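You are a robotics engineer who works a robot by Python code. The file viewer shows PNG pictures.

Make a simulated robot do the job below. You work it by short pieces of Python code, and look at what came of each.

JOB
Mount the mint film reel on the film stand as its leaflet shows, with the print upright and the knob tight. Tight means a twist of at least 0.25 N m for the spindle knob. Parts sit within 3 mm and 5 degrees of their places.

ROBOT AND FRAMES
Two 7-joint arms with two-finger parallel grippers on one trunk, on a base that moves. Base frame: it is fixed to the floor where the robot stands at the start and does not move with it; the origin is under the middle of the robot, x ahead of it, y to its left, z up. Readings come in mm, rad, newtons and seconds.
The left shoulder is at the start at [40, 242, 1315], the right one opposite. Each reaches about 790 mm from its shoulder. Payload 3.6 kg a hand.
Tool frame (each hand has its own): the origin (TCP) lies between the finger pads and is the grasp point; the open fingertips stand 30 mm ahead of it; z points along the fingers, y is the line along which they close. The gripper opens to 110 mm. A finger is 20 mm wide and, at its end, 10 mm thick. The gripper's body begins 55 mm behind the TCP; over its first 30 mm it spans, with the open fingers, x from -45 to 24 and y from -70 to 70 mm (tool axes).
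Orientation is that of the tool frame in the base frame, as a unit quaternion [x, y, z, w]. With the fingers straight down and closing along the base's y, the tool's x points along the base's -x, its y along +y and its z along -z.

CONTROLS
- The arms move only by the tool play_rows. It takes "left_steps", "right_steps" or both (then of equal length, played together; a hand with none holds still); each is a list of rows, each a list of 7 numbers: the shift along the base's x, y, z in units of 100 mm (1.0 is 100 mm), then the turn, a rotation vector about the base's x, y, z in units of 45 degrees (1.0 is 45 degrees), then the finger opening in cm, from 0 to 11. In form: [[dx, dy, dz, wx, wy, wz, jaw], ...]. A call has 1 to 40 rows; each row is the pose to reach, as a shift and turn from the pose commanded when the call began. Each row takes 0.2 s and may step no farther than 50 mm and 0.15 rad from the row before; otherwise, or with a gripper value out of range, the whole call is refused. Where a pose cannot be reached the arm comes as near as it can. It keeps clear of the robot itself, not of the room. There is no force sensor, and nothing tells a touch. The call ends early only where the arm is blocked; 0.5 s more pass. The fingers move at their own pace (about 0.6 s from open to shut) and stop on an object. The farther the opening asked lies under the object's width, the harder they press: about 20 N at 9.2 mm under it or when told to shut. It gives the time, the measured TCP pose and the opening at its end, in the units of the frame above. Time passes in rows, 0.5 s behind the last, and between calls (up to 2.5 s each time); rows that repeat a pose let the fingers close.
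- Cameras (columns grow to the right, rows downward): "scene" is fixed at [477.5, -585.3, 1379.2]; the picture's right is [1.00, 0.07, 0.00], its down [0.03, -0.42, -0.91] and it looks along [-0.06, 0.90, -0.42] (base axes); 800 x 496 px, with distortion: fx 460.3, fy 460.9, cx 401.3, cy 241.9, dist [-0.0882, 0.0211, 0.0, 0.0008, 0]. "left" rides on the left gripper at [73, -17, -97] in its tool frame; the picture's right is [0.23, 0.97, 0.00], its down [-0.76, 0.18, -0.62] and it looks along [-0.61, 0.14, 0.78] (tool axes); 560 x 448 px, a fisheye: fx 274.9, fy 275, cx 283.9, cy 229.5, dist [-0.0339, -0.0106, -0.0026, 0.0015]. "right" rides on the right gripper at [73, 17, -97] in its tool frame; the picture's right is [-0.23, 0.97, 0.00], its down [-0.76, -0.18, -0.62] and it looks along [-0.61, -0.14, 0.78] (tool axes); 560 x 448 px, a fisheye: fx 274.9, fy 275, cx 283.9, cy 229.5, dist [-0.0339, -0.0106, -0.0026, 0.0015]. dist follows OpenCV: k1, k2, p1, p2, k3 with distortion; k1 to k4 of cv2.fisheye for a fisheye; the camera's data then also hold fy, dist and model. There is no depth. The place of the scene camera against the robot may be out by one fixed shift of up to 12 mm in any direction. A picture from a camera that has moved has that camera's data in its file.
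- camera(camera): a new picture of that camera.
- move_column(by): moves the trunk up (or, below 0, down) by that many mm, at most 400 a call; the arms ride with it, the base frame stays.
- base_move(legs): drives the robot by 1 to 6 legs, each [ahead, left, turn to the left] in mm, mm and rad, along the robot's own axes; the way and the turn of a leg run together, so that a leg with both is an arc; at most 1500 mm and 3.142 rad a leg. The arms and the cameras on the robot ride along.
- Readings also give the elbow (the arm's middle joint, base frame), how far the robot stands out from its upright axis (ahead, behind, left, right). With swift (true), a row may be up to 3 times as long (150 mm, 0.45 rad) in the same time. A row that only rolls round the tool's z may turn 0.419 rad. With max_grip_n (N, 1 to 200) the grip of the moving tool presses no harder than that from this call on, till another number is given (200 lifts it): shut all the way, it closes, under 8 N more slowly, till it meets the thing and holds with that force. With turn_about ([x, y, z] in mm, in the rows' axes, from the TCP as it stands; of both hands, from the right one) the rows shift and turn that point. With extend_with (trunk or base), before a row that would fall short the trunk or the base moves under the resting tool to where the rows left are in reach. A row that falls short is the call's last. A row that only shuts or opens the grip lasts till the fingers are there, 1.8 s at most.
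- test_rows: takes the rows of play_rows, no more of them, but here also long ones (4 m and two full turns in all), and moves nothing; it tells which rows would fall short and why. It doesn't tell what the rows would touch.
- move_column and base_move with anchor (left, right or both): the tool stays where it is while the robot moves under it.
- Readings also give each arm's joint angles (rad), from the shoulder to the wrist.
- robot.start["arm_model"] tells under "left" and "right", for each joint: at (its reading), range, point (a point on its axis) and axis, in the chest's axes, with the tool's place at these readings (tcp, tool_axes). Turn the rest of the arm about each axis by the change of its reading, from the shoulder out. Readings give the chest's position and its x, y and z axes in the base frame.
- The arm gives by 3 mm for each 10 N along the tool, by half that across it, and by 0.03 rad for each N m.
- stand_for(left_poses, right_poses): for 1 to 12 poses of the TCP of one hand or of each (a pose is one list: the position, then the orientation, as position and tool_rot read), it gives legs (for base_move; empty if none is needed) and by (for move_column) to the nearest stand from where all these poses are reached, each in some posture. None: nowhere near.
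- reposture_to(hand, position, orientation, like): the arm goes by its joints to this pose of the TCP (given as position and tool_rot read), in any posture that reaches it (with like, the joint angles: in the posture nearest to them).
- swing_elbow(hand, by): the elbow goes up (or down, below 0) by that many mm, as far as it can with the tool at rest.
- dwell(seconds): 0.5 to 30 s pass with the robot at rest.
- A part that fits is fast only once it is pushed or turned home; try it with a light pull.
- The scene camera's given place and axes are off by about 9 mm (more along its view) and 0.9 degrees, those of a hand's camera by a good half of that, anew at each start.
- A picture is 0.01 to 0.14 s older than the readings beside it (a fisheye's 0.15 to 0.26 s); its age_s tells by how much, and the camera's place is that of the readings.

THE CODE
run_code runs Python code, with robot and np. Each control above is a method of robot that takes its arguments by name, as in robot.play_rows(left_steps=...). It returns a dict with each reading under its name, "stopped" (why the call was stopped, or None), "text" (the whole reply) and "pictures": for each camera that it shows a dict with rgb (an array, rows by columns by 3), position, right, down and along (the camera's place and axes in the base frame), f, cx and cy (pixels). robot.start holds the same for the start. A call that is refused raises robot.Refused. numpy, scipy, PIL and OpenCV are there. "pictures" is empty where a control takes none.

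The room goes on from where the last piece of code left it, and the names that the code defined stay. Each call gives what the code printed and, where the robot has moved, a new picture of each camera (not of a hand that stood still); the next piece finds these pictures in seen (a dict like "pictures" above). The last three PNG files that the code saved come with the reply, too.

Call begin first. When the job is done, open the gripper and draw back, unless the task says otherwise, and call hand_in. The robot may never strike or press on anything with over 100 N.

Request:
begin()

```text
The code runs in /workdir/runs/start0.
clock: 0.0
left_position: [340.5, 484.0, 1246.3]
left_tool_rot: [-0.001, 1.0, -0.001, 0.0]
left_grip_width: 110.2
left_joint angles: [0.997, 1.487, -0.496, 1.869, 2.801, -2.693, 1.518]
left_elbow: [84.1, 550.6, 1311.6]
right_position: [281.9, 37.4, 1283.3]
right_tool_rot: [0.0, 1.0, 0.0, 0.0]
right_grip_width: 110.0
right_joint angles: [2.119, 0.12, -1.487, 1.878, -1.667, 1.885, -1.97]
right_elbow: [318.0, -249.7, 1462.6]
trunk travel left (down, up): [-429.0, 334.0]
robot x, y, heading: [-0.4, 0.6, -0.002]
stands out: [387.0, 271.0, 614.0, 310.0]
chest position: [20.0, -0.0, 1316.3]
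chest axes: [[0.9984, 0.0, -0.057], [0.0, 1.0, -0.0002], [0.057, 0.0002, 0.9984]]
at 0 s; pictures: scene, right, left
```

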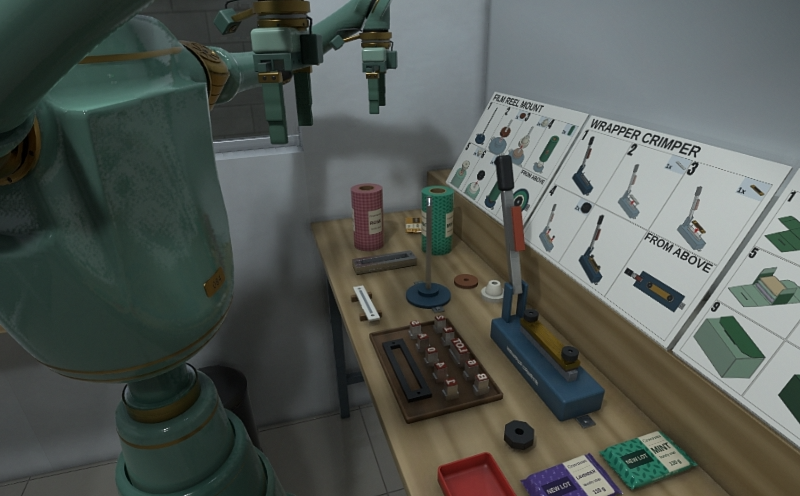

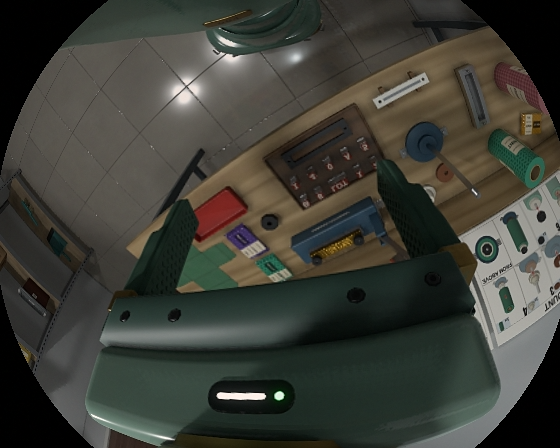

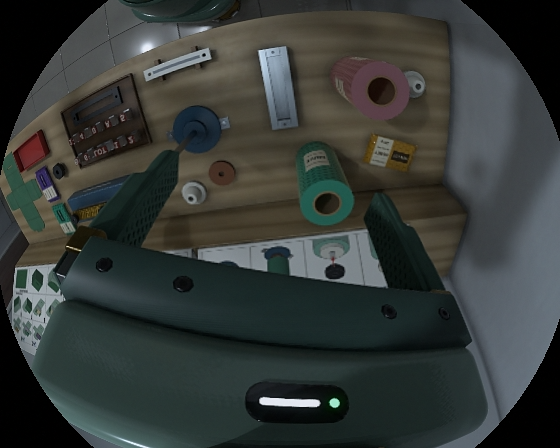

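```python
import numpy as np, cv2
from PIL import Image
print(robot.start.keys())
for k,v in robot.start['pictures'].items():
    print(k,{a:(b if a!='rgb' else b.shape) for a,b in v.items()})
print(robot.start['arm_model'])
def crop(p,box,s,name):
    im=Image.fromarray(p['rgb'] if isinstance(p,dict) else p).crop(box)
    im=im.resize((int(im.width*s),int(im.height*s)),Image.LANCZOS); im.save(name)
P=robot.start['pictures']
crop(P['scene'],(430,80,600,250),6,'a.png')
crop(P['scene'],(320,160,560,340),4,'b.png')
crop(P['left'],(130,20,470,290),3,'c.png')
```

```text
dict_keys(['stopped', 'text', 'clock', 'left_position', 'left_tool_rot', 'left_grip_width', 'left_joint angles', 'left_elbow', 'right_position', 'right_tool_rot', 'right_grip_width', 'right_joint angles', 'right_elbow', 'trunk travel left (down, up)', 'robot x, y, heading', 'stands out', 'chest position', 'chest axes', 'pictures', 'arm_model'])
scene {'position': array([ 477.5, -585.3, 1379.2]), 'right': array([0.9978, 0.0664, 0.    ]), 'down': array([ 0.0282, -0.4238, -0.9053]), 'along': array([-0.0601,  0.9033, -0.4248]), 'f': 460.3, 'cx': 401.3, 'cy': 241.9, 'fy': 460.9, 'dist': array([-0.0882,  0.0211,  0.    ,  0.0008,  0.    ]), 'model': 'radial', 'age_s': 0.021, 'rgb': (496, 800, 3)}
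right {'position': array([ 209.4,   54.7, 1380.8]), 'right': array([2.263e-01, 9.741e-01, 8.000e-04]), 'down': array([ 0.7617, -0.1774,  0.6232]), 'along': array([ 0.6071, -0.1404, -0.7821]), 'f': 274.9, 'cx': 283.9, 'cy': 229.5, 'fy': 275.0, 'dist': array([-0.0339, -0.0106, -0.0026,  0.0015]), 'model': 'fisheye', 'age_s': 0.177, 'rgb': (448, 560, 3)}
left {'position': array([ 266.2,  467.5, 1344.3]), 'right': array([-0.2293,  0.9733,  0.0013]), 'down': array([0.7608, 0.1784, 0.6239]), 'along': array([ 0.6071,  0.1441, -0.7815]), 'f': 274.9, 'cx': 283.9, 'cy': 229.5, 'fy': 275.0, 'dist': array([-0.0339, -0.0106, -0.0026,  0.0015]), 'model': 'fisheye', 'age_s': 0.227, 'rgb': (448, 560, 3)}
{'left': {'at': [0.99623, 1.48737, -0.49602, 1.86942, 2.80178, -2.69339, 1.51879], 'range': [[-1.15192, 2.96706], [-0.40143, 2.56563], [-2.56563, 2.56563], [0.03491, 2.51327], [-2.86234, 2.86234], [-2.86234, 2.86234], [-3.00197, 3.00197]], 'point': [[19.5, 173.4, 0.3], [19.5, 241.4, 0.3], [26.1, 334.7, -3.9], [66.9, 551.2, 0.3], [151.6, 548.1, 46.7], [311.5, 483.2, 139.3], [314.6, 483.2, 84.4]], 'axis': [[0.0, -1.0, -0.0002], [0.5431, -0.0002, 0.8397], [-0.0699, -0.9965, 0.045], [0.4774, -0.073, -0.8757], [-0.8166, 0.3311, -0.4728], [-0.8918, -0.0462, 0.45], [-0.057, -0.0004, 0.9984]], 'slides': [False, False, False, False, False, False, False], 'tcp': [322.3, 483.3, -50.4], 'tool_axes': [[-0.9984, -0.0011, -0.057], [-0.0011, 1.0, 0.0004], [0.057, 0.0004, -0.9984]]}, 'right': {'at': [2.11813, 0.12043, -1.48754, 1.87832, -1.66766, 1.88565, -1.97065], 'range': [[-1.15192, 2.96706], [-0.40143, 2.56563], [-2.56563, 2.56563], [0.03491, 2.51327], [-2.86234, 2.86234], [-2.86234, 2.86234], [-3.00197, 3.00197]], 'point': [[19.5, -174.0, 0.2], [19.5, -242.0, 0.2], [98.9, -253.3, 48.6], [285.7, -250.7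, 165.3], [291.3, -155.1, 178.2], [252.1, 36.7, 172.5], [255.2, 36.7, 117.6]], 'axis': [[0.0, -1.0, -0.0002], [0.5206, 0.0002, -0.8538], [0.8476, -0.1202, 0.5168], [-0.5274, -0.0828, 0.8456], [-0.2004, 0.9793, -0.0291], [-0.7677, 0.3375, -0.5447], [0.057, 0.0003, -0.9984]], 'slides': [False, False, False, False, False, False, False], 'tcp': [262.9, 36.8, -17.2], 'tool_axes': [[-0.9984, 0.0003, -0.057], [0.0003, 1.0, 0.0003], [0.057, 0.0003, -0.9984]]}}
at 0 s; pictures: a.png, b.png, c.png
```

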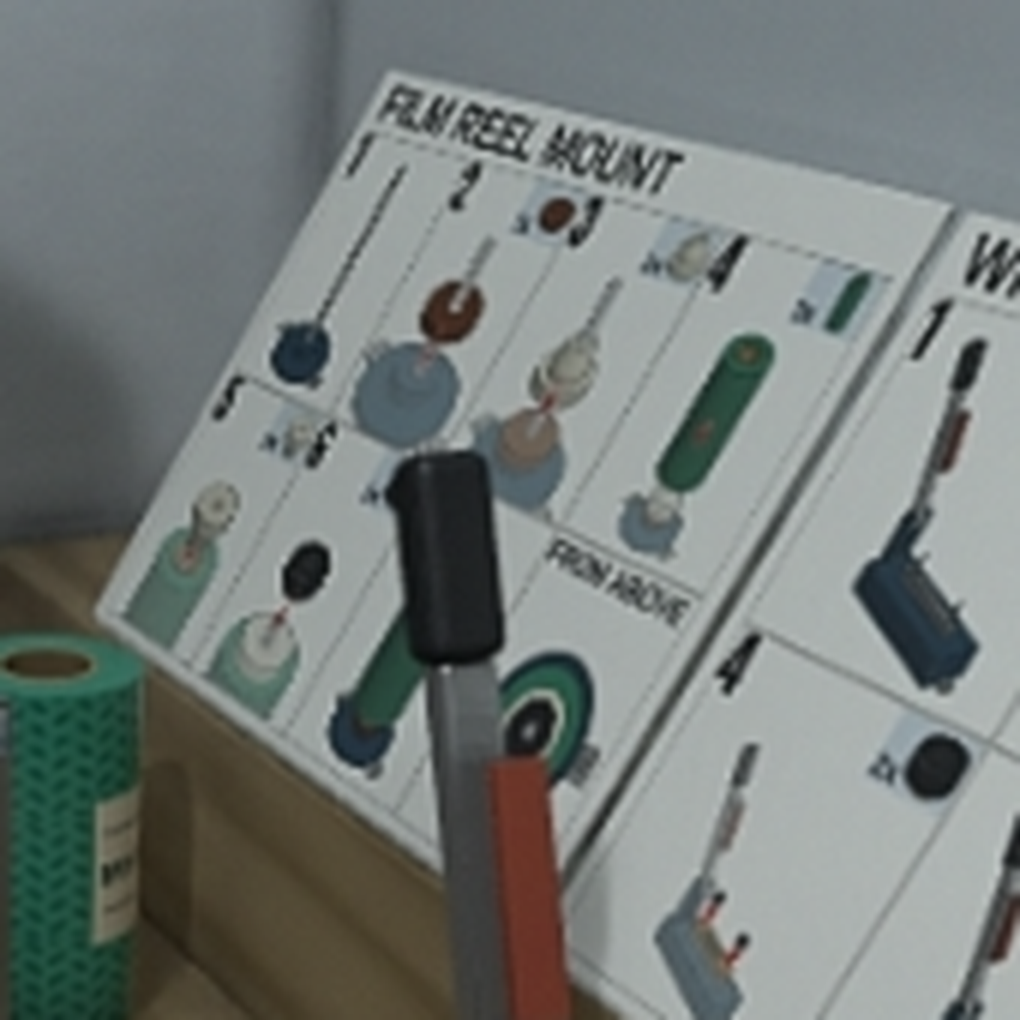

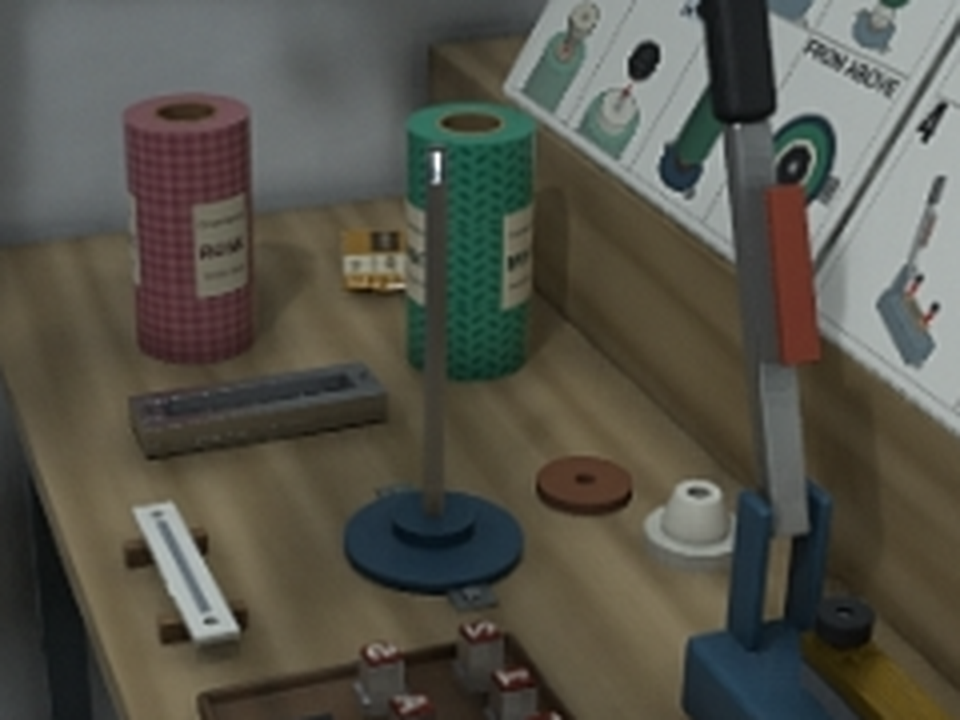

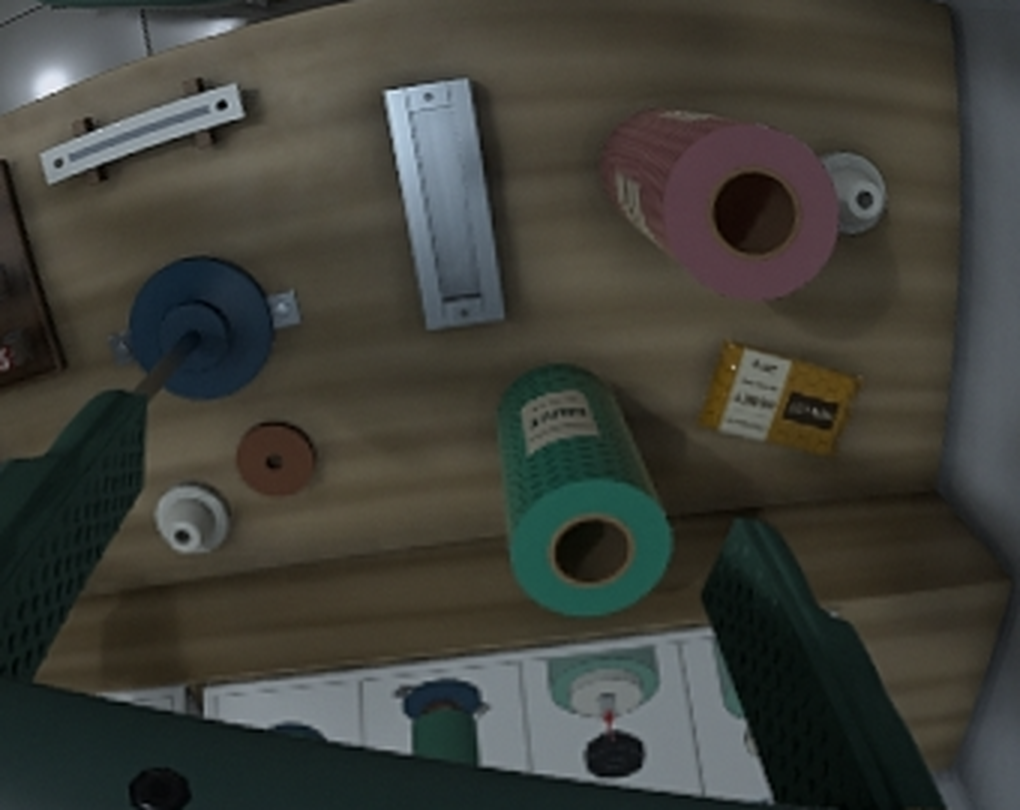

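```python
from scipy.spatial.transform import Rotation as Rot
from scipy.optimize import least_squares
np.set_printoptions(precision=3,suppress=True,linewidth=150)
def Kof(p): return np.array([[p['f'],0,p['cx']],[0,p['fy'],p['cy']],[0,0,1.]])
def Rof(p):
    M=np.array([p['right'],p['down'],p['along']],float).T
    U,_,Vt=np.linalg.svd(M); return U@Vt
def ray(p,u,v):
    if p['model']=='fisheye':
        x=(u-p['cx'])/p['f']; y=(v-p['cy'])/p['fy']; td=np.hypot(x,y); k=p['dist']; t=td
        for _ in range(30):
            t=td/(1+k[0]*t**2+k[1]*t**4+k[2]*t**6+k[3]*t**8)
        d=np.array([np.sin(t)*x/max(td,1e-9),np.sin(t)*y/max(td,1e-9),np.cos(t)])
    else:
        xy=cv2.undistortPoints(np.array([[[u,v]]],float),Kof(p),np.array(p['dist'],float))[0,0]
        d=np.array([xy[0],xy[1],1.]); d/=np.linalg.norm(d)
    return np.array(p['position'],float),Rof(p)@d
def proj(p,X):
    X=np.asarray(X,float); c=(X-np.array(p['position']))@Rof(p)
    k=p['dist']
    if p['model']=='fisheye':
        r=np.hypot(c[...,0],c[...,1]); t=np.arctan2(r,c[...,2]); td=t*(1+k[0]*t**2+k[1]*t**4+k[2]*t**6+k[3]*t**8)
        s=td/np.maximum(r,1e-9); x=c[...,0]*s; y=c[...,1]*s
    else:
        x0=c[...,0]/c[...,2]; y0=c[...,1]/c[...,2]; r2=x0*x0+y0*y0; g=1+k[0]*r2+k[1]*r2**2+k[4]*r2**3
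        x=x0*g+2*k[2]*x0*y0+k[3]*(r2+2*x0*x0); y=y0*g+k[2]*(r2+2*y0*y0)+2*k[3]*x0*y0
    return np.stack([x*p['f']+p['cx'],y*p['fy']+p['cy']],-1)
def onz(p,u,v,z):
    o,d=ray(p,u,v); return o+d*(z-o[2])/d[2]
def tri(obs):
    A=np.zeros((3,3));b=np.zeros(3);rs=[]
    for p,u,v in obs:
        o,d=ray(p,u,v); M=np.eye(3)-np.outer(d,d); A+=M;b+=M@o;rs.append((o,M))
    X=np.linalg.solve(A,b); return X,np.array([np.linalg.norm(M@(X-o)) for o,M in rs])
S,L,R=P['scene'],P['left'],P['right']
print('mint top',tri([(S,320+470/4,160+122/4),(L,130+591/3,20+549/3),(R,535,174)]))
print('rose top',tri([(S,320+186/4,160+112/4),(L,130+755/3,20+212/3)]))
print('washer',tri([(S,320+584/4,160+479/4),(L,130+274/3,20+461/3),(R,445,173)]))
print('cone',tri([(S,320+698/4,160+491/4),(L,130+182/3,20+536/3)]))
print('spindle top',tri([(S,320+436/4,160+149/4),(R,477,194)]))
print('spindle base',tri([(S,320+434/4,160+514/4),(L,130+194/3,20+337/3),(R,424,143)]))
print('knob',tri([(S,519,430),(L,58,170),(R,269,222)]))
print('cone2',onz(L,130+865/3,20+200/3,880))
print('lever top',onz(S,503,158,1150))
for u,v in [(495,92),(588,114),(446,182),(524,228)]: print(ray(S,u,v))
print(tri([(S,524,228),(L,197,249)]))
```

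```text
mint top (array([490.632, 593.518, 978.405]), array([5.974, 7.928, 3.52 ]))
rose top (array([293.724, 612.042, 975.128]), array([8.185, 8.185]))
washer (array([562.573, 399.37 , 816.364]), array([8.189, 6.654, 3.668]))
cone (array([624.401, 337.126, 844.636]), array([6.828, 6.828]))
spindle top (array([ 472.291,  339.769, 1047.35 ]), array([3.911, 3.911]))
spindle base (array([470.163, 331.642, 826.258]), array([10.203,  4.512,  5.841]))
knob (array([610.87 , -79.689, 830.531]), array([11.163,  8.248,  6.355]))
cone2 [255.274 711.678 880.   ]
lever top [ 616.192  296.425 1150.   ]
(array([ 477.5, -585.3, 1379.2]), array([ 0.127,  0.985, -0.118]))
(array([ 477.5, -585.3, 1379.2]), array([ 0.308,  0.939, -0.151]))
(array([ 477.5, -585.3, 1379.2]), array([ 0.033,  0.952, -0.303]))
(array([ 477.5, -585.3, 1379.2]), array([ 0.199,  0.902, -0.384]))
(array([679.779, 381.136, 955.647]), array([16.705, 16.705]))
at 0 s; pictures: none, as the robot has not moved
```

```python
ST={'last':robot.start}
def upd(r):
    ST['last']=r; return r
def pose(h):
    r=ST['last']; return np.array(r[h+'_position'],float),Rot.from_quat(r[h+'_tool_rot'])
CMD={h:list(pose(h))+[11.0] for h in('left','right')}
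def sync(h):
    p,q=pose(h); CMD[h][0]=p; CMD[h][1]=q
def Rdown(yaw=0,tilt=0,roll=0):
    # fingers down, then tilted toward +x by tilt, then yawed about base z; roll about own z (deg)
    return Rot.from_euler('z',yaw,degrees=True)*Rot.from_euler('y',-tilt,degrees=True)*Rot.from_quat([0,1,0,0])*Rot.from_euler('z',roll,degrees=True)
def mkrows(h,wps,step=30,ang=0.12):
    p0,q0,j0=CMD[h]; rows=[]; p,q,j=p0,q0,j0
    for w in wps:
        p1=p if w[0] is None else np.array(w[0],float); q1=q if (len(w)<2 or w[1] is None) else w[1]; j1=j if (len(w)<3 or w[2] is None) else w[2]
        rv=(q1*q.inv()).as_rotvec()
        n=max(1,int(np.ceil(max(np.linalg.norm(p1-p)/step,np.linalg.norm(rv)/ang)-1e-9)))
        for i in range(1,n+1):
            t=i/n; pp=p+(p1-p)*t; qq=Rot.from_rotvec(rv*t)*q
            rows.append((pp,qq,j1))
        p,q,j=p1,q1,j1
    return rows
def rel(h,rows):
    p0,q0,_=CMD[h]
    return [list(map(float,list((p-p0)/100)+list((q*q0.inv()).as_rotvec()/(np.pi/4))+[j])) for p,q,j in rows]
def show(r,h):
    p,q=pose(h)
    print(h,'pos',p,'err',p-CMD[h][0],'rot err deg',np.degrees((q*CMD[h][1].inv()).as_rotvec()),'grip',r[h+'_grip_width'],'J',np.array(r[h+'_joint angles']),'elbow',r[h+'_elbow'],'stopped',r['stopped'])
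def go(h,wps,step=30,ang=0.12,quiet=False,**kw):
    rows=mkrows(h,wps,step,ang); r=None
    while rows:
        ch,rows=rows[:40],rows[40:]
        r=upd(robot.play_rows(**{h+'_steps':rel(h,ch)},**kw))
        if r['stopped']:
            print('STOPPED',r['stopped']); print(r['text']); CMD[h][2]=ch[-1][2]; sync(h); break
        CMD[h]=list(ch[-1])
    if not quiet: show(r,h)
    return r
def test(h,wps,step=45,ang=0.14):
    rows=mkrows(h,wps,step,ang)
    if len(rows)>40: rows=[rows[int(round(i))] for i in np.linspace(0,len(rows)-1,40)]
    r=robot.test_rows(**{h+'_steps':rel(h,rows)}); print(r['text']); return r
def cam(n):
    r=robot.camera(camera=n); return r['pictures'][n]
test('left',[((560,550,1220),Rdown(0,35))])
```

```text
every row is in reach
at 0 s; pictures: scene
```

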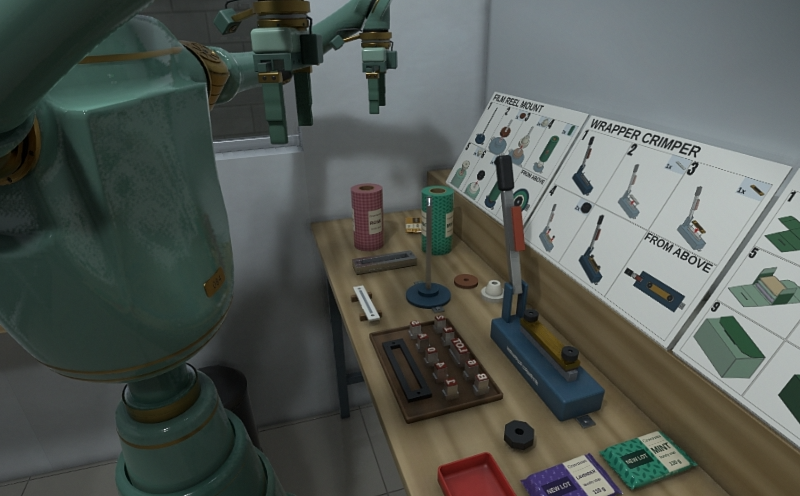

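```python
r=go('left',[((560,550,1220),Rdown(0,35))])
print(r['pictures'].keys())
V={}
V['l1']=cam('left')
def pinhole(p,target,fov=60,size=(1000,800),up=(0,0,1),name=None):
    o=np.array(p['position'],float); a=np.array(target,float)-o; a/=np.linalg.norm(a)
    rt=np.cross(a,up); rt/=np.linalg.norm(rt); dn=np.cross(a,rt)
    f=size[0]/2/np.tan(np.radians(fov/2))
    uu,vv=np.meshgrid(np.arange(size[0]),np.arange(size[1]))
    D=a+((uu-size[0]/2)/f)[...,None]*rt+((vv-size[1]/2)/f)[...,None]*dn
    m=proj(p,o+D*100).astype(np.float32)
    im=cv2.remap(p['rgb'],m[...,0],m[...,1],cv2.INTER_CUBIC)
    if name: Image.fromarray(im).save(name)
    return dict(rgb=im,position=o,right=rt,down=dn,along=a,f=f,fy=f,cx=size[0]/2,cy=size[1]/2,dist=np.zeros(5),model='radial')
_=pinhole(V['l1'],(750,560,1020),75,name='a.png')
```

```text
left pos [ 559.6  549.3 1220.5] err [-0.4 -0.7  0.5] rot err deg [ 0.466 -0.022 -0.334] grip 110.2 J [ 0.991  0.915 -0.15   1.283  1.546 -1.957  0.494] elbow [211.7, 484.9, 1222.4] stopped None
dict_keys([])
at 2 s; pictures: scene, left, a.png
```

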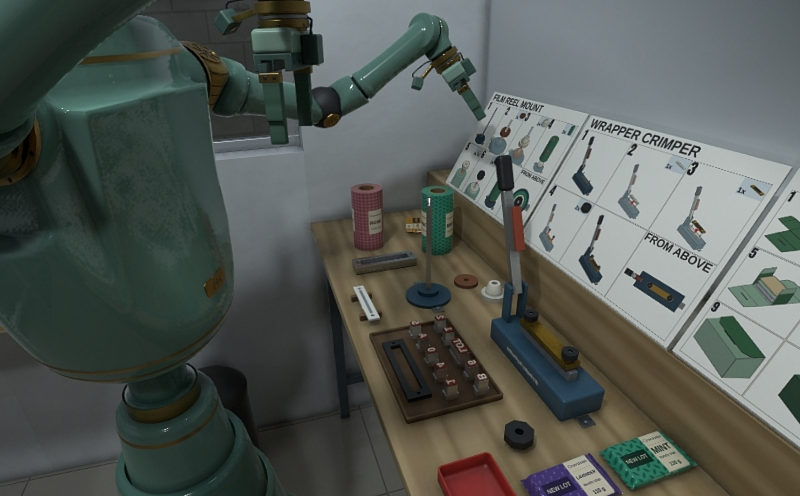

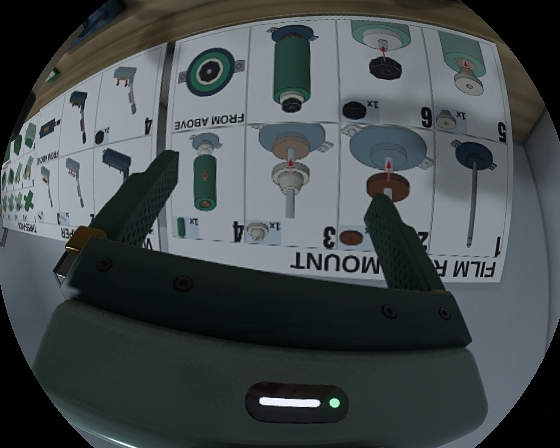

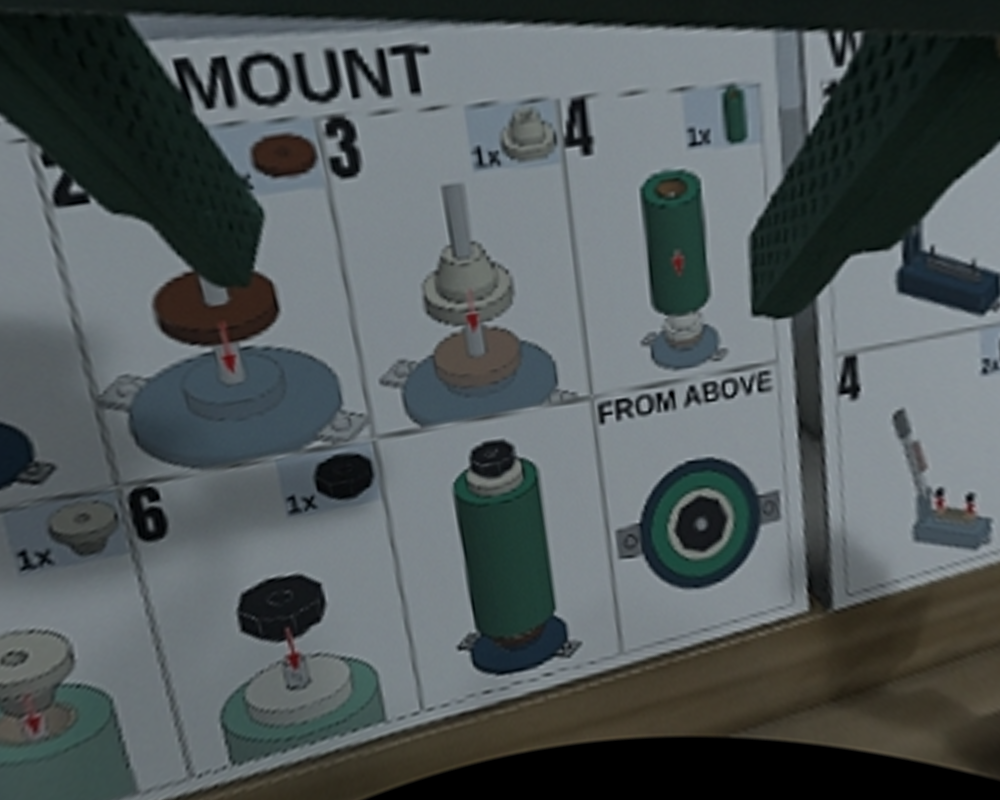

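```python
im=Image.fromarray(V['l1']['rgb']).crop((160,5,525,290)).rotate(180); im.resize((im.width*4,im.height*4),Image.LANCZOS).save('a.png')
print(V['l1']['position'],V['l1']['along'])
```

```text
[ 444.9  532.6 1259.9] [ 0.946  0.141 -0.294]
at 2 s; pictures: a.png
```

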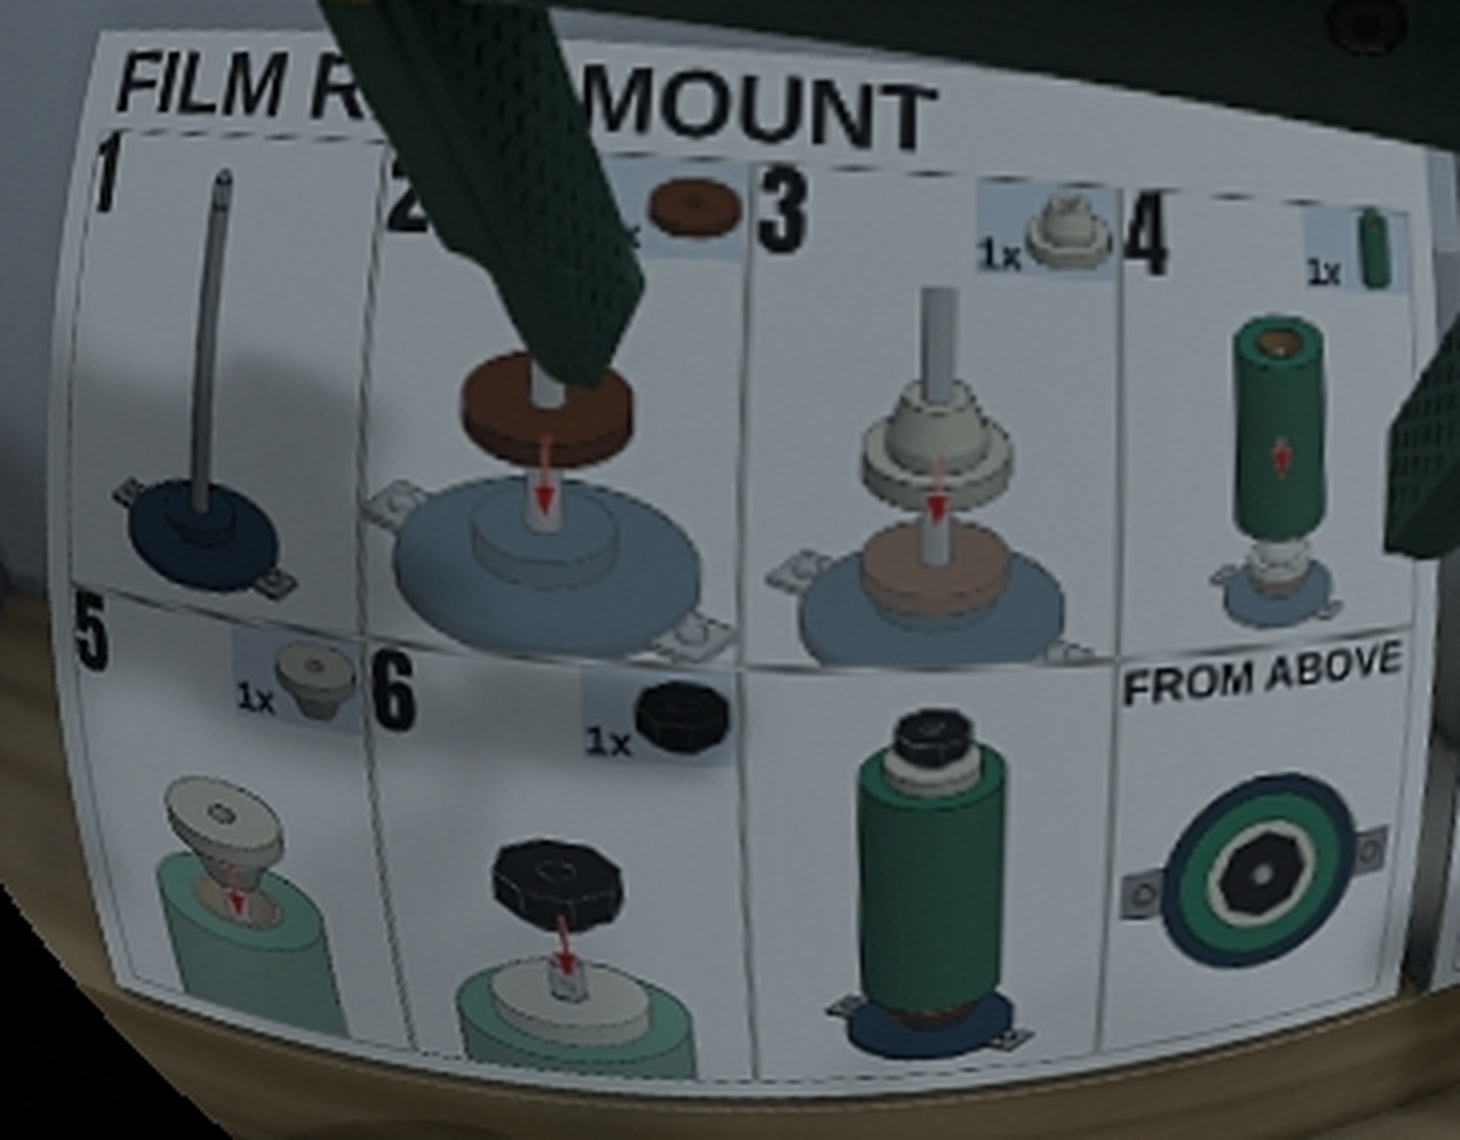

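```python
for uv in [(448,25),(445,180),(330,12),(200,25),(300,198)]: print(uv,onz(L,*uv,803))
POSES={}
def snap(name,h='left'):
    r=robot.camera(camera=h); p=r['pictures'][h]
    if h+'_position' in r: upd(r)
    p=dict(p); p['tcp'],p['q']=pose(h); p['hand']=h; p['grip']=ST['last'][h+'_grip_width']; V[name]=p; return p
r=go('left',[((420,430,1200),Rdown(0,0))])
p=snap('l2'); print(robot.camera(camera='left').keys())
print(p['q'].inv().apply(p['position']-p['tcp']), p['q'].inv().apply(p['along']))
```

```text
(448, 25) [ 76.61  775.713 803.   ]
(445, 180) [438.07  926.879 803.   ]
(330, 12) [167.965 532.416 803.   ]
(200, 25) [241.604 299.497 803.   ]
(300, 198) [587.108 582.239 803.   ]
left pos [ 419.2  429.4 1200.8] err [-0.8 -0.6  0.8] rot err deg [ 0.115 -0.344 -0.   ] grip 110.2 J [ 1.276  1.223 -0.878  1.759  2.515 -2.525  1.489] elbow [164.9, 529.2, 1287.1] stopped None
dict_keys(['stopped', 'text', 'taken', 'pictures'])
[ 73.217 -16.706 -97.375] [-0.607  0.144  0.782]
at 4 s; pictures: scene, left
```

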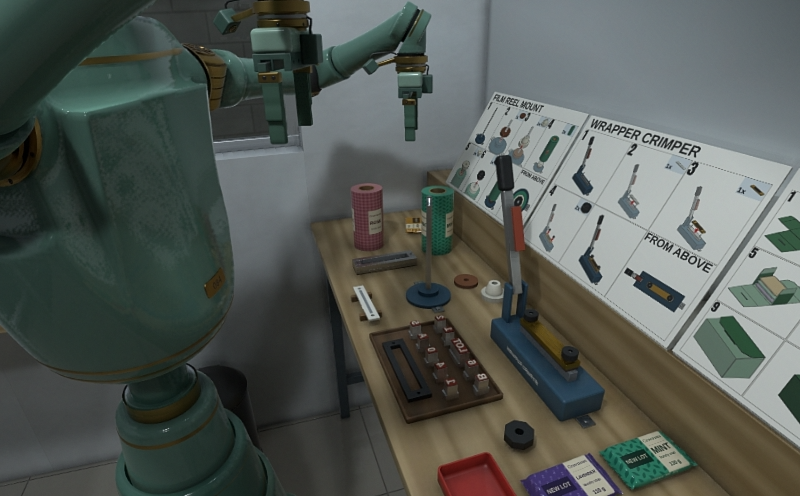

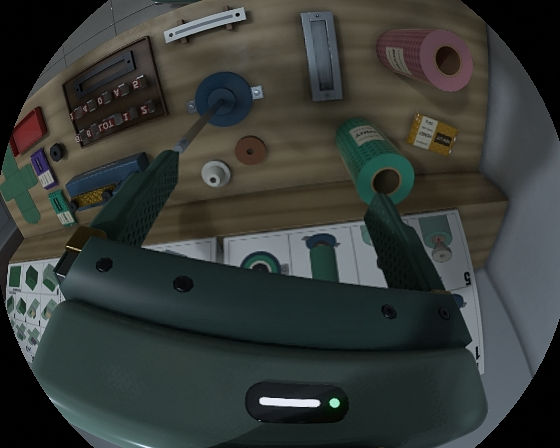

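```python
vs=[('l3',(450,440,1170),Rdown(-45,0)),('l4',(450,440,1170),Rdown(-90,-5)),('l5',(420,480,1150),Rdown(-30,-15)),('l6',(400,480,1150),Rdown(30,-10)),('l7',(380,520,1150),Rdown(70,-5))]
test('left',[(v[1],v[2]) for v in vs])
```

```text
every row is in reach
at 4 s; pictures: scene
```

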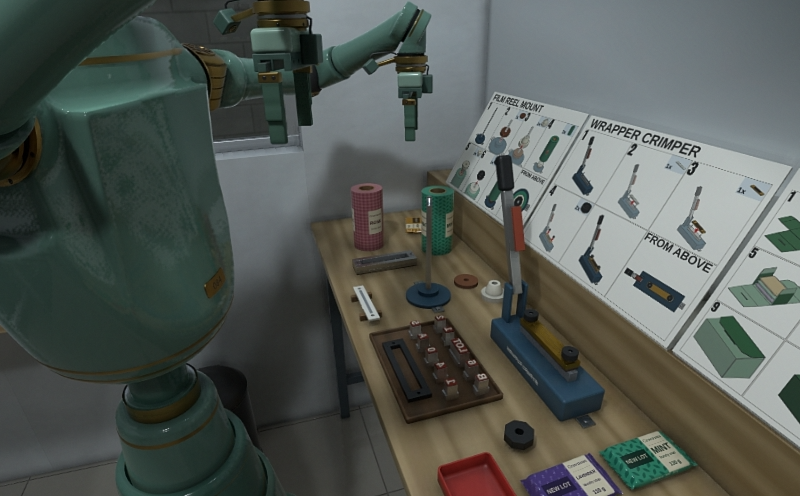

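```python
def save(p,name,s=2,box=None,gain=1.0):
    a=p['rgb'] if isinstance(p,dict) else p
    if gain!=1: a=(255*(a/255.)**(1/gain)).astype(np.uint8)
    im=Image.fromarray(a)
    if box: im=im.crop(box)
    im.resize((int(im.width*s),int(im.height*s)),Image.BICUBIC).save(name)
for (n,pp,q),f in zip(vs[:3],'abc'):
    go('left',[(pp,q)]); robot.dwell(seconds=0.5); upd(robot.dwell(seconds=0.5)); save(snap(n),f+'.png',2,(0,0,560,300),1.3)
```

```text
left pos [ 448.6  438.8 1171.5] err [-1.4 -1.2  1.5] rot err deg [ 0.062 -0.15  -0.028] grip 110.2 J [ 1.155  1.126 -0.778  1.628  2.372 -2.51   0.595] elbow [188.0, 512.0, 1261.8] stopped None
left pos [ 449.1  439.3 1171.3] err [-0.9 -0.7  1.3] rot err deg [-0.056 -0.232 -0.253] grip 110.2 J [ 1.215  1.127 -0.86   1.662  2.344 -2.534 -0.15 ] elbow [191.1, 515.6, 1268.8] stopped None
left pos [ 419.3  480.2 1151. ] err [-0.7  0.2  1. ] rot err deg [-0.    -0.132  0.069] grip 110.2 J [ 1.484  1.194 -1.306  1.541  2.485 -2.552  0.822] elbow [181.5, 521.9, 1302.6] stopped None
at 14 s; pictures: scene, left, a.png, b.png, c.png
```

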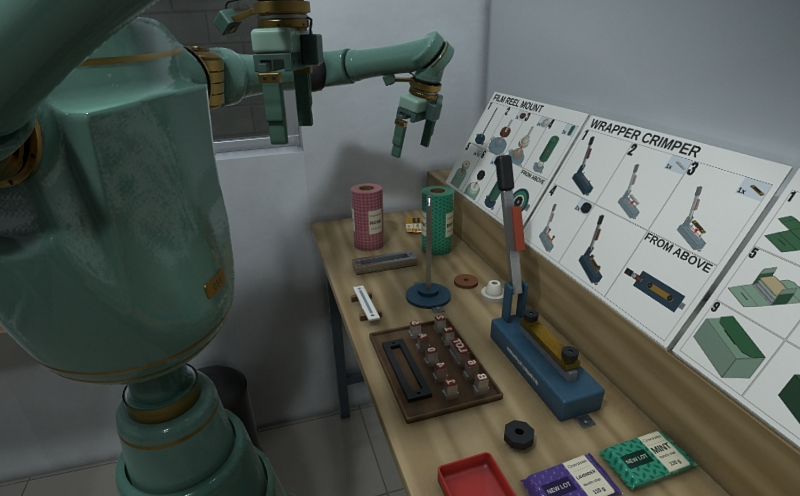

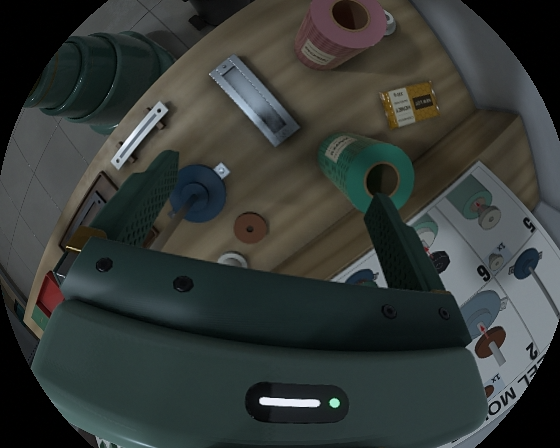

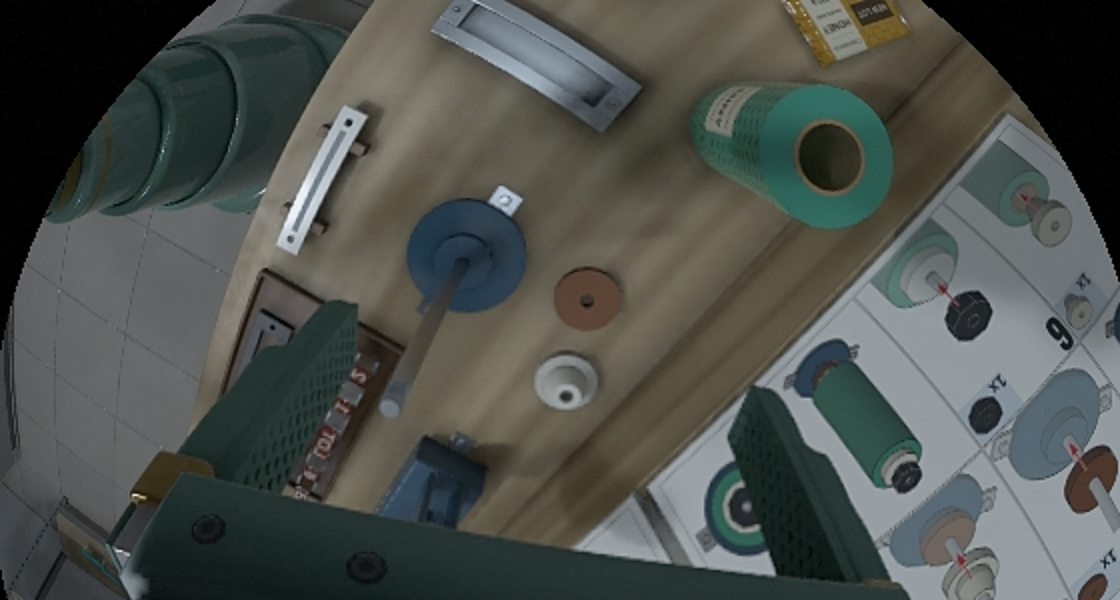

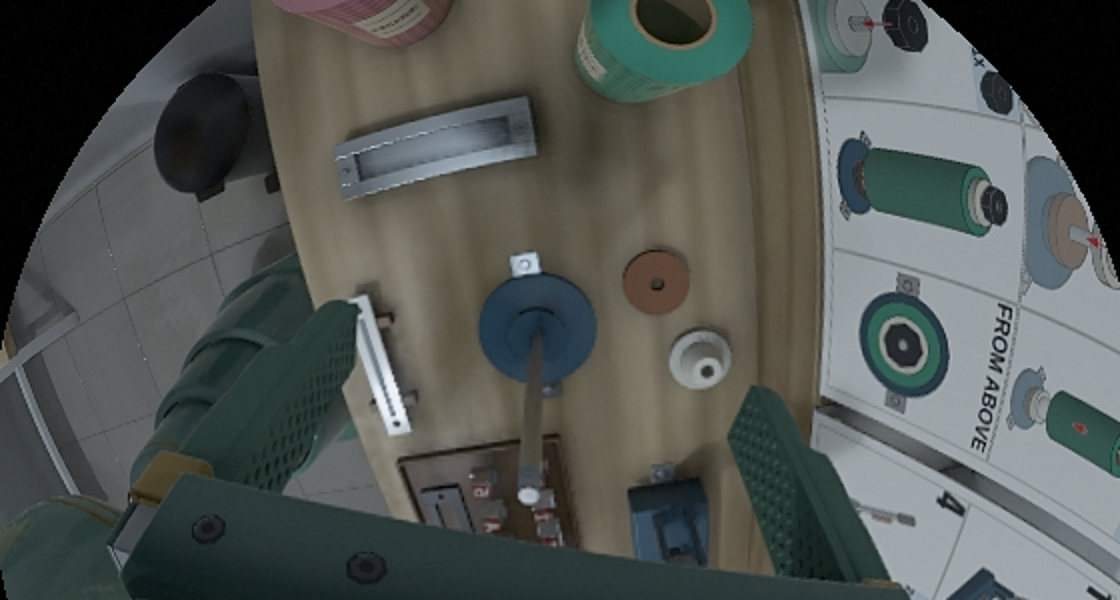

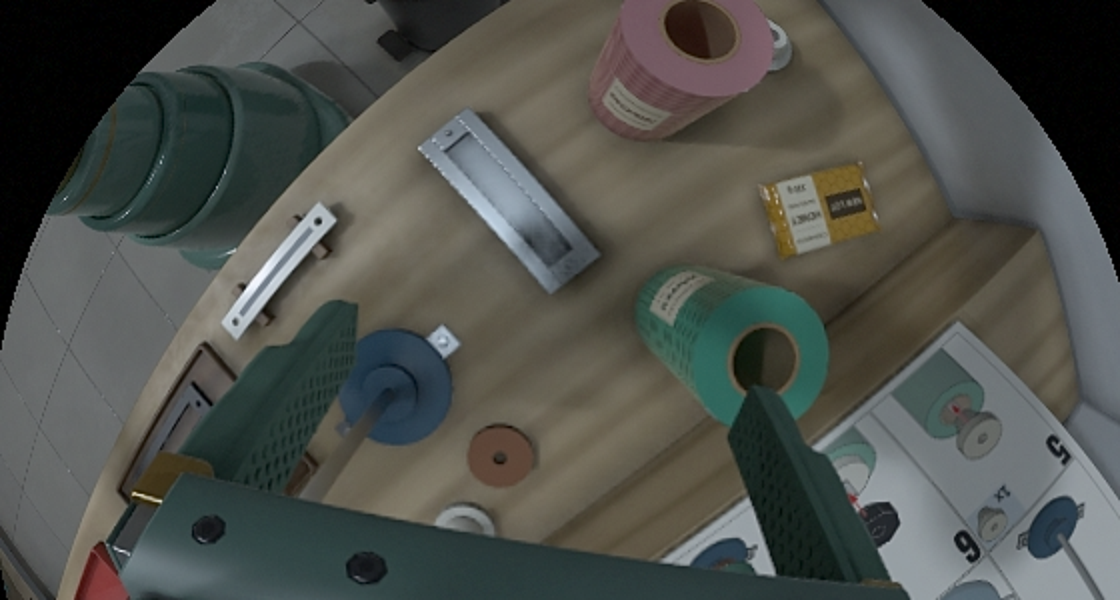

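```python
for (n,pp,q),f in zip(vs[3:]+[('l8',(330,540,1100),Rdown(15,20))],'abc'):
    go('left',[(pp,q)]); upd(robot.dwell(seconds=0.5)); save(snap(n),f+'.png',2,(0,0,560,300),1.3)
```

```text
left pos [ 399.5  479.8 1150.4] err [-0.5 -0.2  0.4] rot err deg [ 0.242  0.153 -0.251] grip 110.2 J [ 1.567  1.33  -1.414  1.583  2.489 -2.255  1.602] elbow [140.0, 535.8, 1311.0] stopped None
left pos [ 379.   518.9 1151.2] err [-1.  -1.1  1.2] rot err deg [ 0.047 -0.073 -0.136] grip 110.2 J [ 1.566  1.485 -1.412  1.641  2.36  -2.075  2.086] elbow [93.9, 549.7, 1312.6] stopped None
left pos [ 329.9  540.9 1101.8] err [-0.1  0.9  1.8] rot err deg [ 0.193 -0.078 -0.143] grip 110.2 J [ 1.471  1.861 -1.56   2.053  1.74  -1.314  0.876] elbow [-17.4, 550.3, 1322.0] stopped None
at 21 s; pictures: scene, left, a.png, b.png, c.png
```

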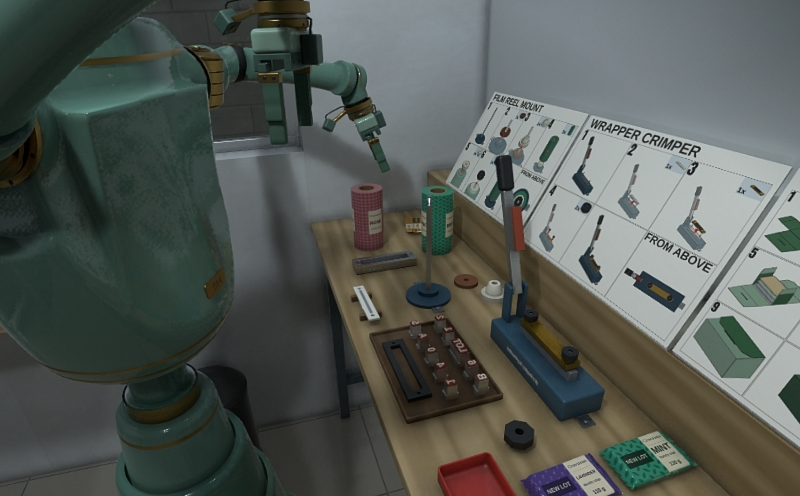

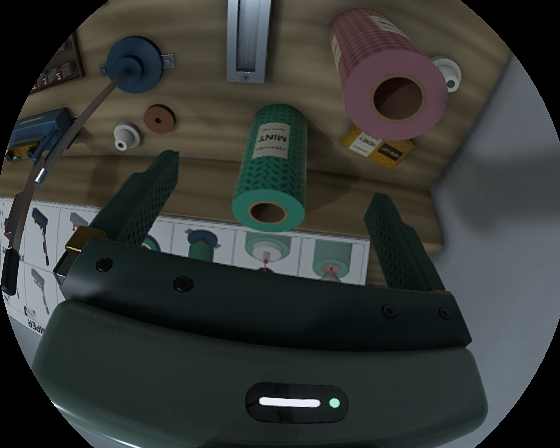

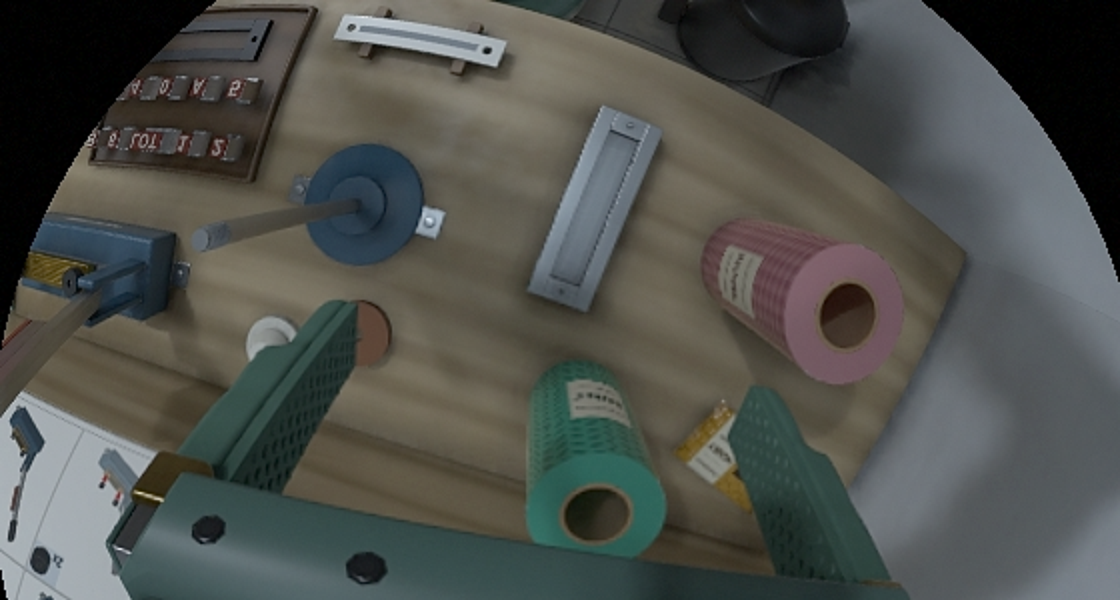

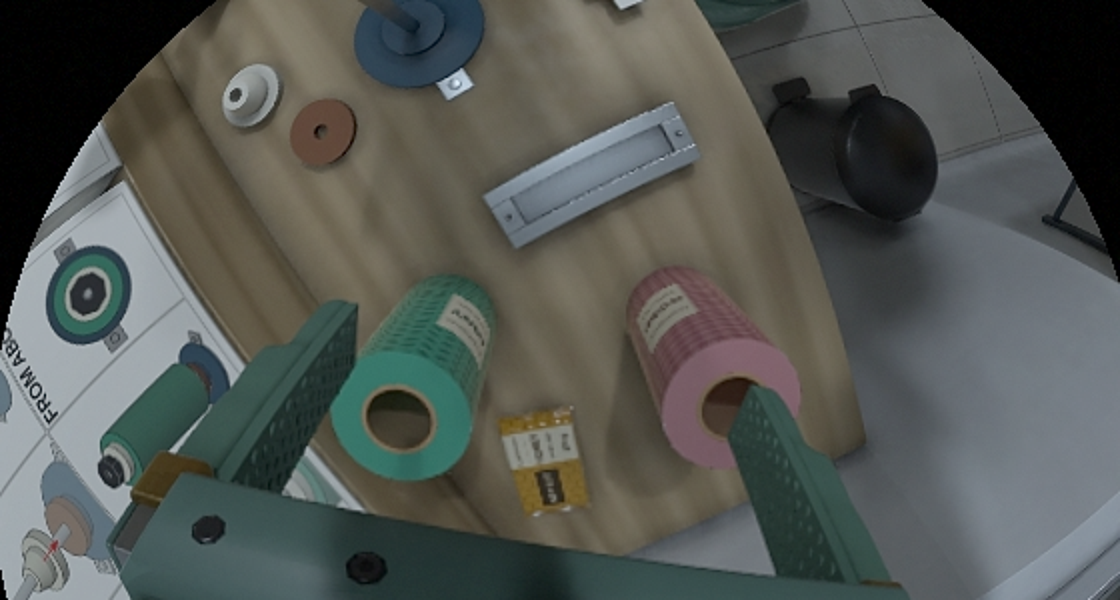

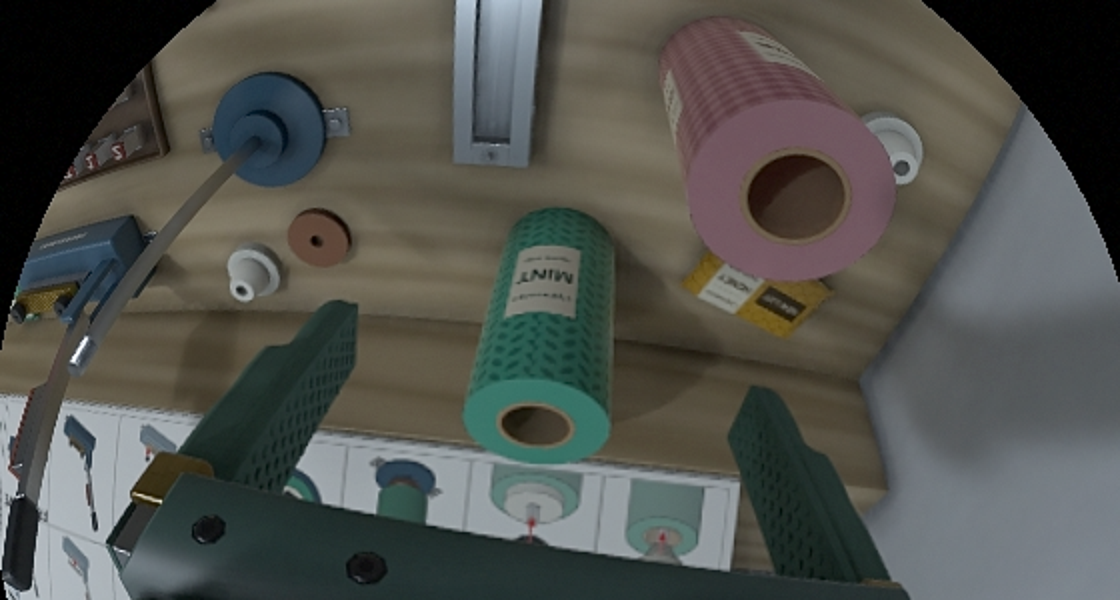

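```python
_=pinhole(V['l8'],(490,595,890),40,(700,800),name='a.png')
V['l0']=dict(L); V['l0']['tcp']=np.array(robot.start['left_position']); V['l0']['q']=Rot.from_quat(robot.start['left_tool_rot']); V['l0']['hand']='left'
O={'l3':dict(w=(587,300),c=(566,396),t=(506,199),m=(830,157),s=(389,408),h1=(348,122),h2=(292,241)),
'l4':dict(w=(657,284),c=(707,371),t=(524,265),s=(528,495),h2=(396,423)),
'l5':dict(w=(499,457),t=(443,341),m=(765,360),r=(701,30),h1=(318,221),h2=(234,320)),
'l6':dict(t=(430,221),m=(597,514),r=(847,315),s=(201,240),h1=(486,49),h2=(351,27)),
'l7':dict(w=(320,131),c=(236,95),t=(455,83),m=(399,418)),
'l8':dict(w=(316,240),c=(241,291),m=(536,424),r=(796,196),s=(76,371))}
O={v:{k:((a+.5)/2-.5,(b+.5)/2-.5) for k,(a,b) in d.items()} for v,d in O.items()}
CAL={'left':np.zeros(6),'right':np.zeros(6)}
def corr(p,c=None,dp=None):
    if 'hand' not in p: return p
    if c is None: c=CAL[p['hand']]
    Rc=Rof(p); pos=np.array(p['position'],float)+p['q'].apply(c[:3]); Rc=Rc@Rot.from_rotvec(c[3:6]/1000).as_matrix()
    if dp is not None:
        Rd=Rot.from_rotvec(dp[3:]/1000); pos=p['tcp']+Rd.apply(pos-p['tcp'])+dp[:3]; Rc=Rd.as_matrix()@Rc
    o={k:v for k,v in p.items() if k!='hand'}; o.update(position=pos,right=Rc[:,0],down=Rc[:,1],along=Rc[:,2]); return o
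names=sorted({k for d in O.values() for k in d})
X0={k:tri([(V[v],*d[k]) for v,d in O.items() if k in d]) for k in names}
for k in names: print(k,X0[k])
def res(x):
    c=x[:6]; X=dict(zip(names,x[6:].reshape(-1,3))); out=[c[:3]/4*0.5,c[3:]/7*0.5]
    for v,d in O.items():
        p=corr(V[v],c)
        for k,uv in d.items(): out.append(proj(p,X[k])-uv)
    return np.concatenate(out)
s=least_squares(res,np.r_[np.zeros(6),np.concatenate([X0[k][0] for k in names])])
print(s.x[:6],np.sqrt(np.mean(s.fun[6:]**2))); print(dict(zip(names,s.x[6:].reshape(-1,3)))); print(s.fun)
print(np.sqrt(np.diag(np.linalg.inv(s.jac.T@s.jac)))*0.5)
```

```text
c (array([598.949, 347.591, 866.876]), array([2.977, 4.995, 4.807, 2.838]))
h1 (array([302.711, 333.432, 851.084]), array([1.656, 2.418, 4.057]))
h2 (array([346.403, 238.287, 862.372]), array([2.255, 5.156, 3.683, 4.12 ]))
m (array([475.805, 586.298, 989.749]), array([2.138, 4.252, 2.24 , 4.348, 0.937]))
r (array([286.684, 604.272, 988.236]), array([2.846, 2.465, 0.405]))
s (array([ 455.934,  338.362, 1061.454]), array([1.437, 3.79 , 2.759, 0.245]))
t (array([433.239, 394.38 , 842.695]), array([2.063, 5.435, 2.932, 4.57 , 5.344]))
w (array([541.77 , 402.7  , 839.753]), array([2.162, 5.205, 2.666, 6.796, 2.736]))
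[-1.471  2.685 -7.774  2.215  7.162  3.017] 0.40612230936319965
{'c': array([607.834, 346.098, 860.964]), 'h1': array([302.364, 332.767, 841.883]), 'h2': array([347.82 , 230.157, 848.982]), 'm': array([478.652, 592.407, 991.768]), 'r': array([285.837, 612.332, 988.084]), 's': array([ 459.8  ,  338.226, 1064.797]), 't': array([437.204, 393.793, 828.709]), 'w': array([549.604, 403.105, 832.269])}
[-0.184  0.336 -0.972  0.158  0.512  0.216  0.058 -0.118  0.3   -0.546 -0.308 -0.03  -0.071 -0.34   0.56  -0.87   0.216 -0.02  -0.59  -1.521 -0.213
  0.506 -0.308  0.47   0.177  0.077 -0.048  0.498  0.21   0.522  0.159  0.221  0.01  -0.217 -0.691  0.347 -0.226  0.012 -0.195  0.031  0.649  0.801
  0.132  0.128 -0.    -0.003 -0.251 -0.031 -0.678 -0.243  0.044 -0.056 -0.362 -0.077  0.089 -0.516 -0.631 -0.482 -0.171  0.042 -0.237  0.29   0.789
  0.361  0.621  0.121  0.474  0.156  0.235  0.159  0.255  0.109]
[ 0.802  0.727  1.117  2.1    2.465  2.495  1.497  1.18   2.437  1.939  3.337 10.604  1.058  4.156  7.451  0.726  0.672  1.172  0.588  0.97   1.204
  0.487  0.719  1.12   0.742  1.055  5.941  1.087  0.785  2.356]
at 21 s; pictures: a.png
```

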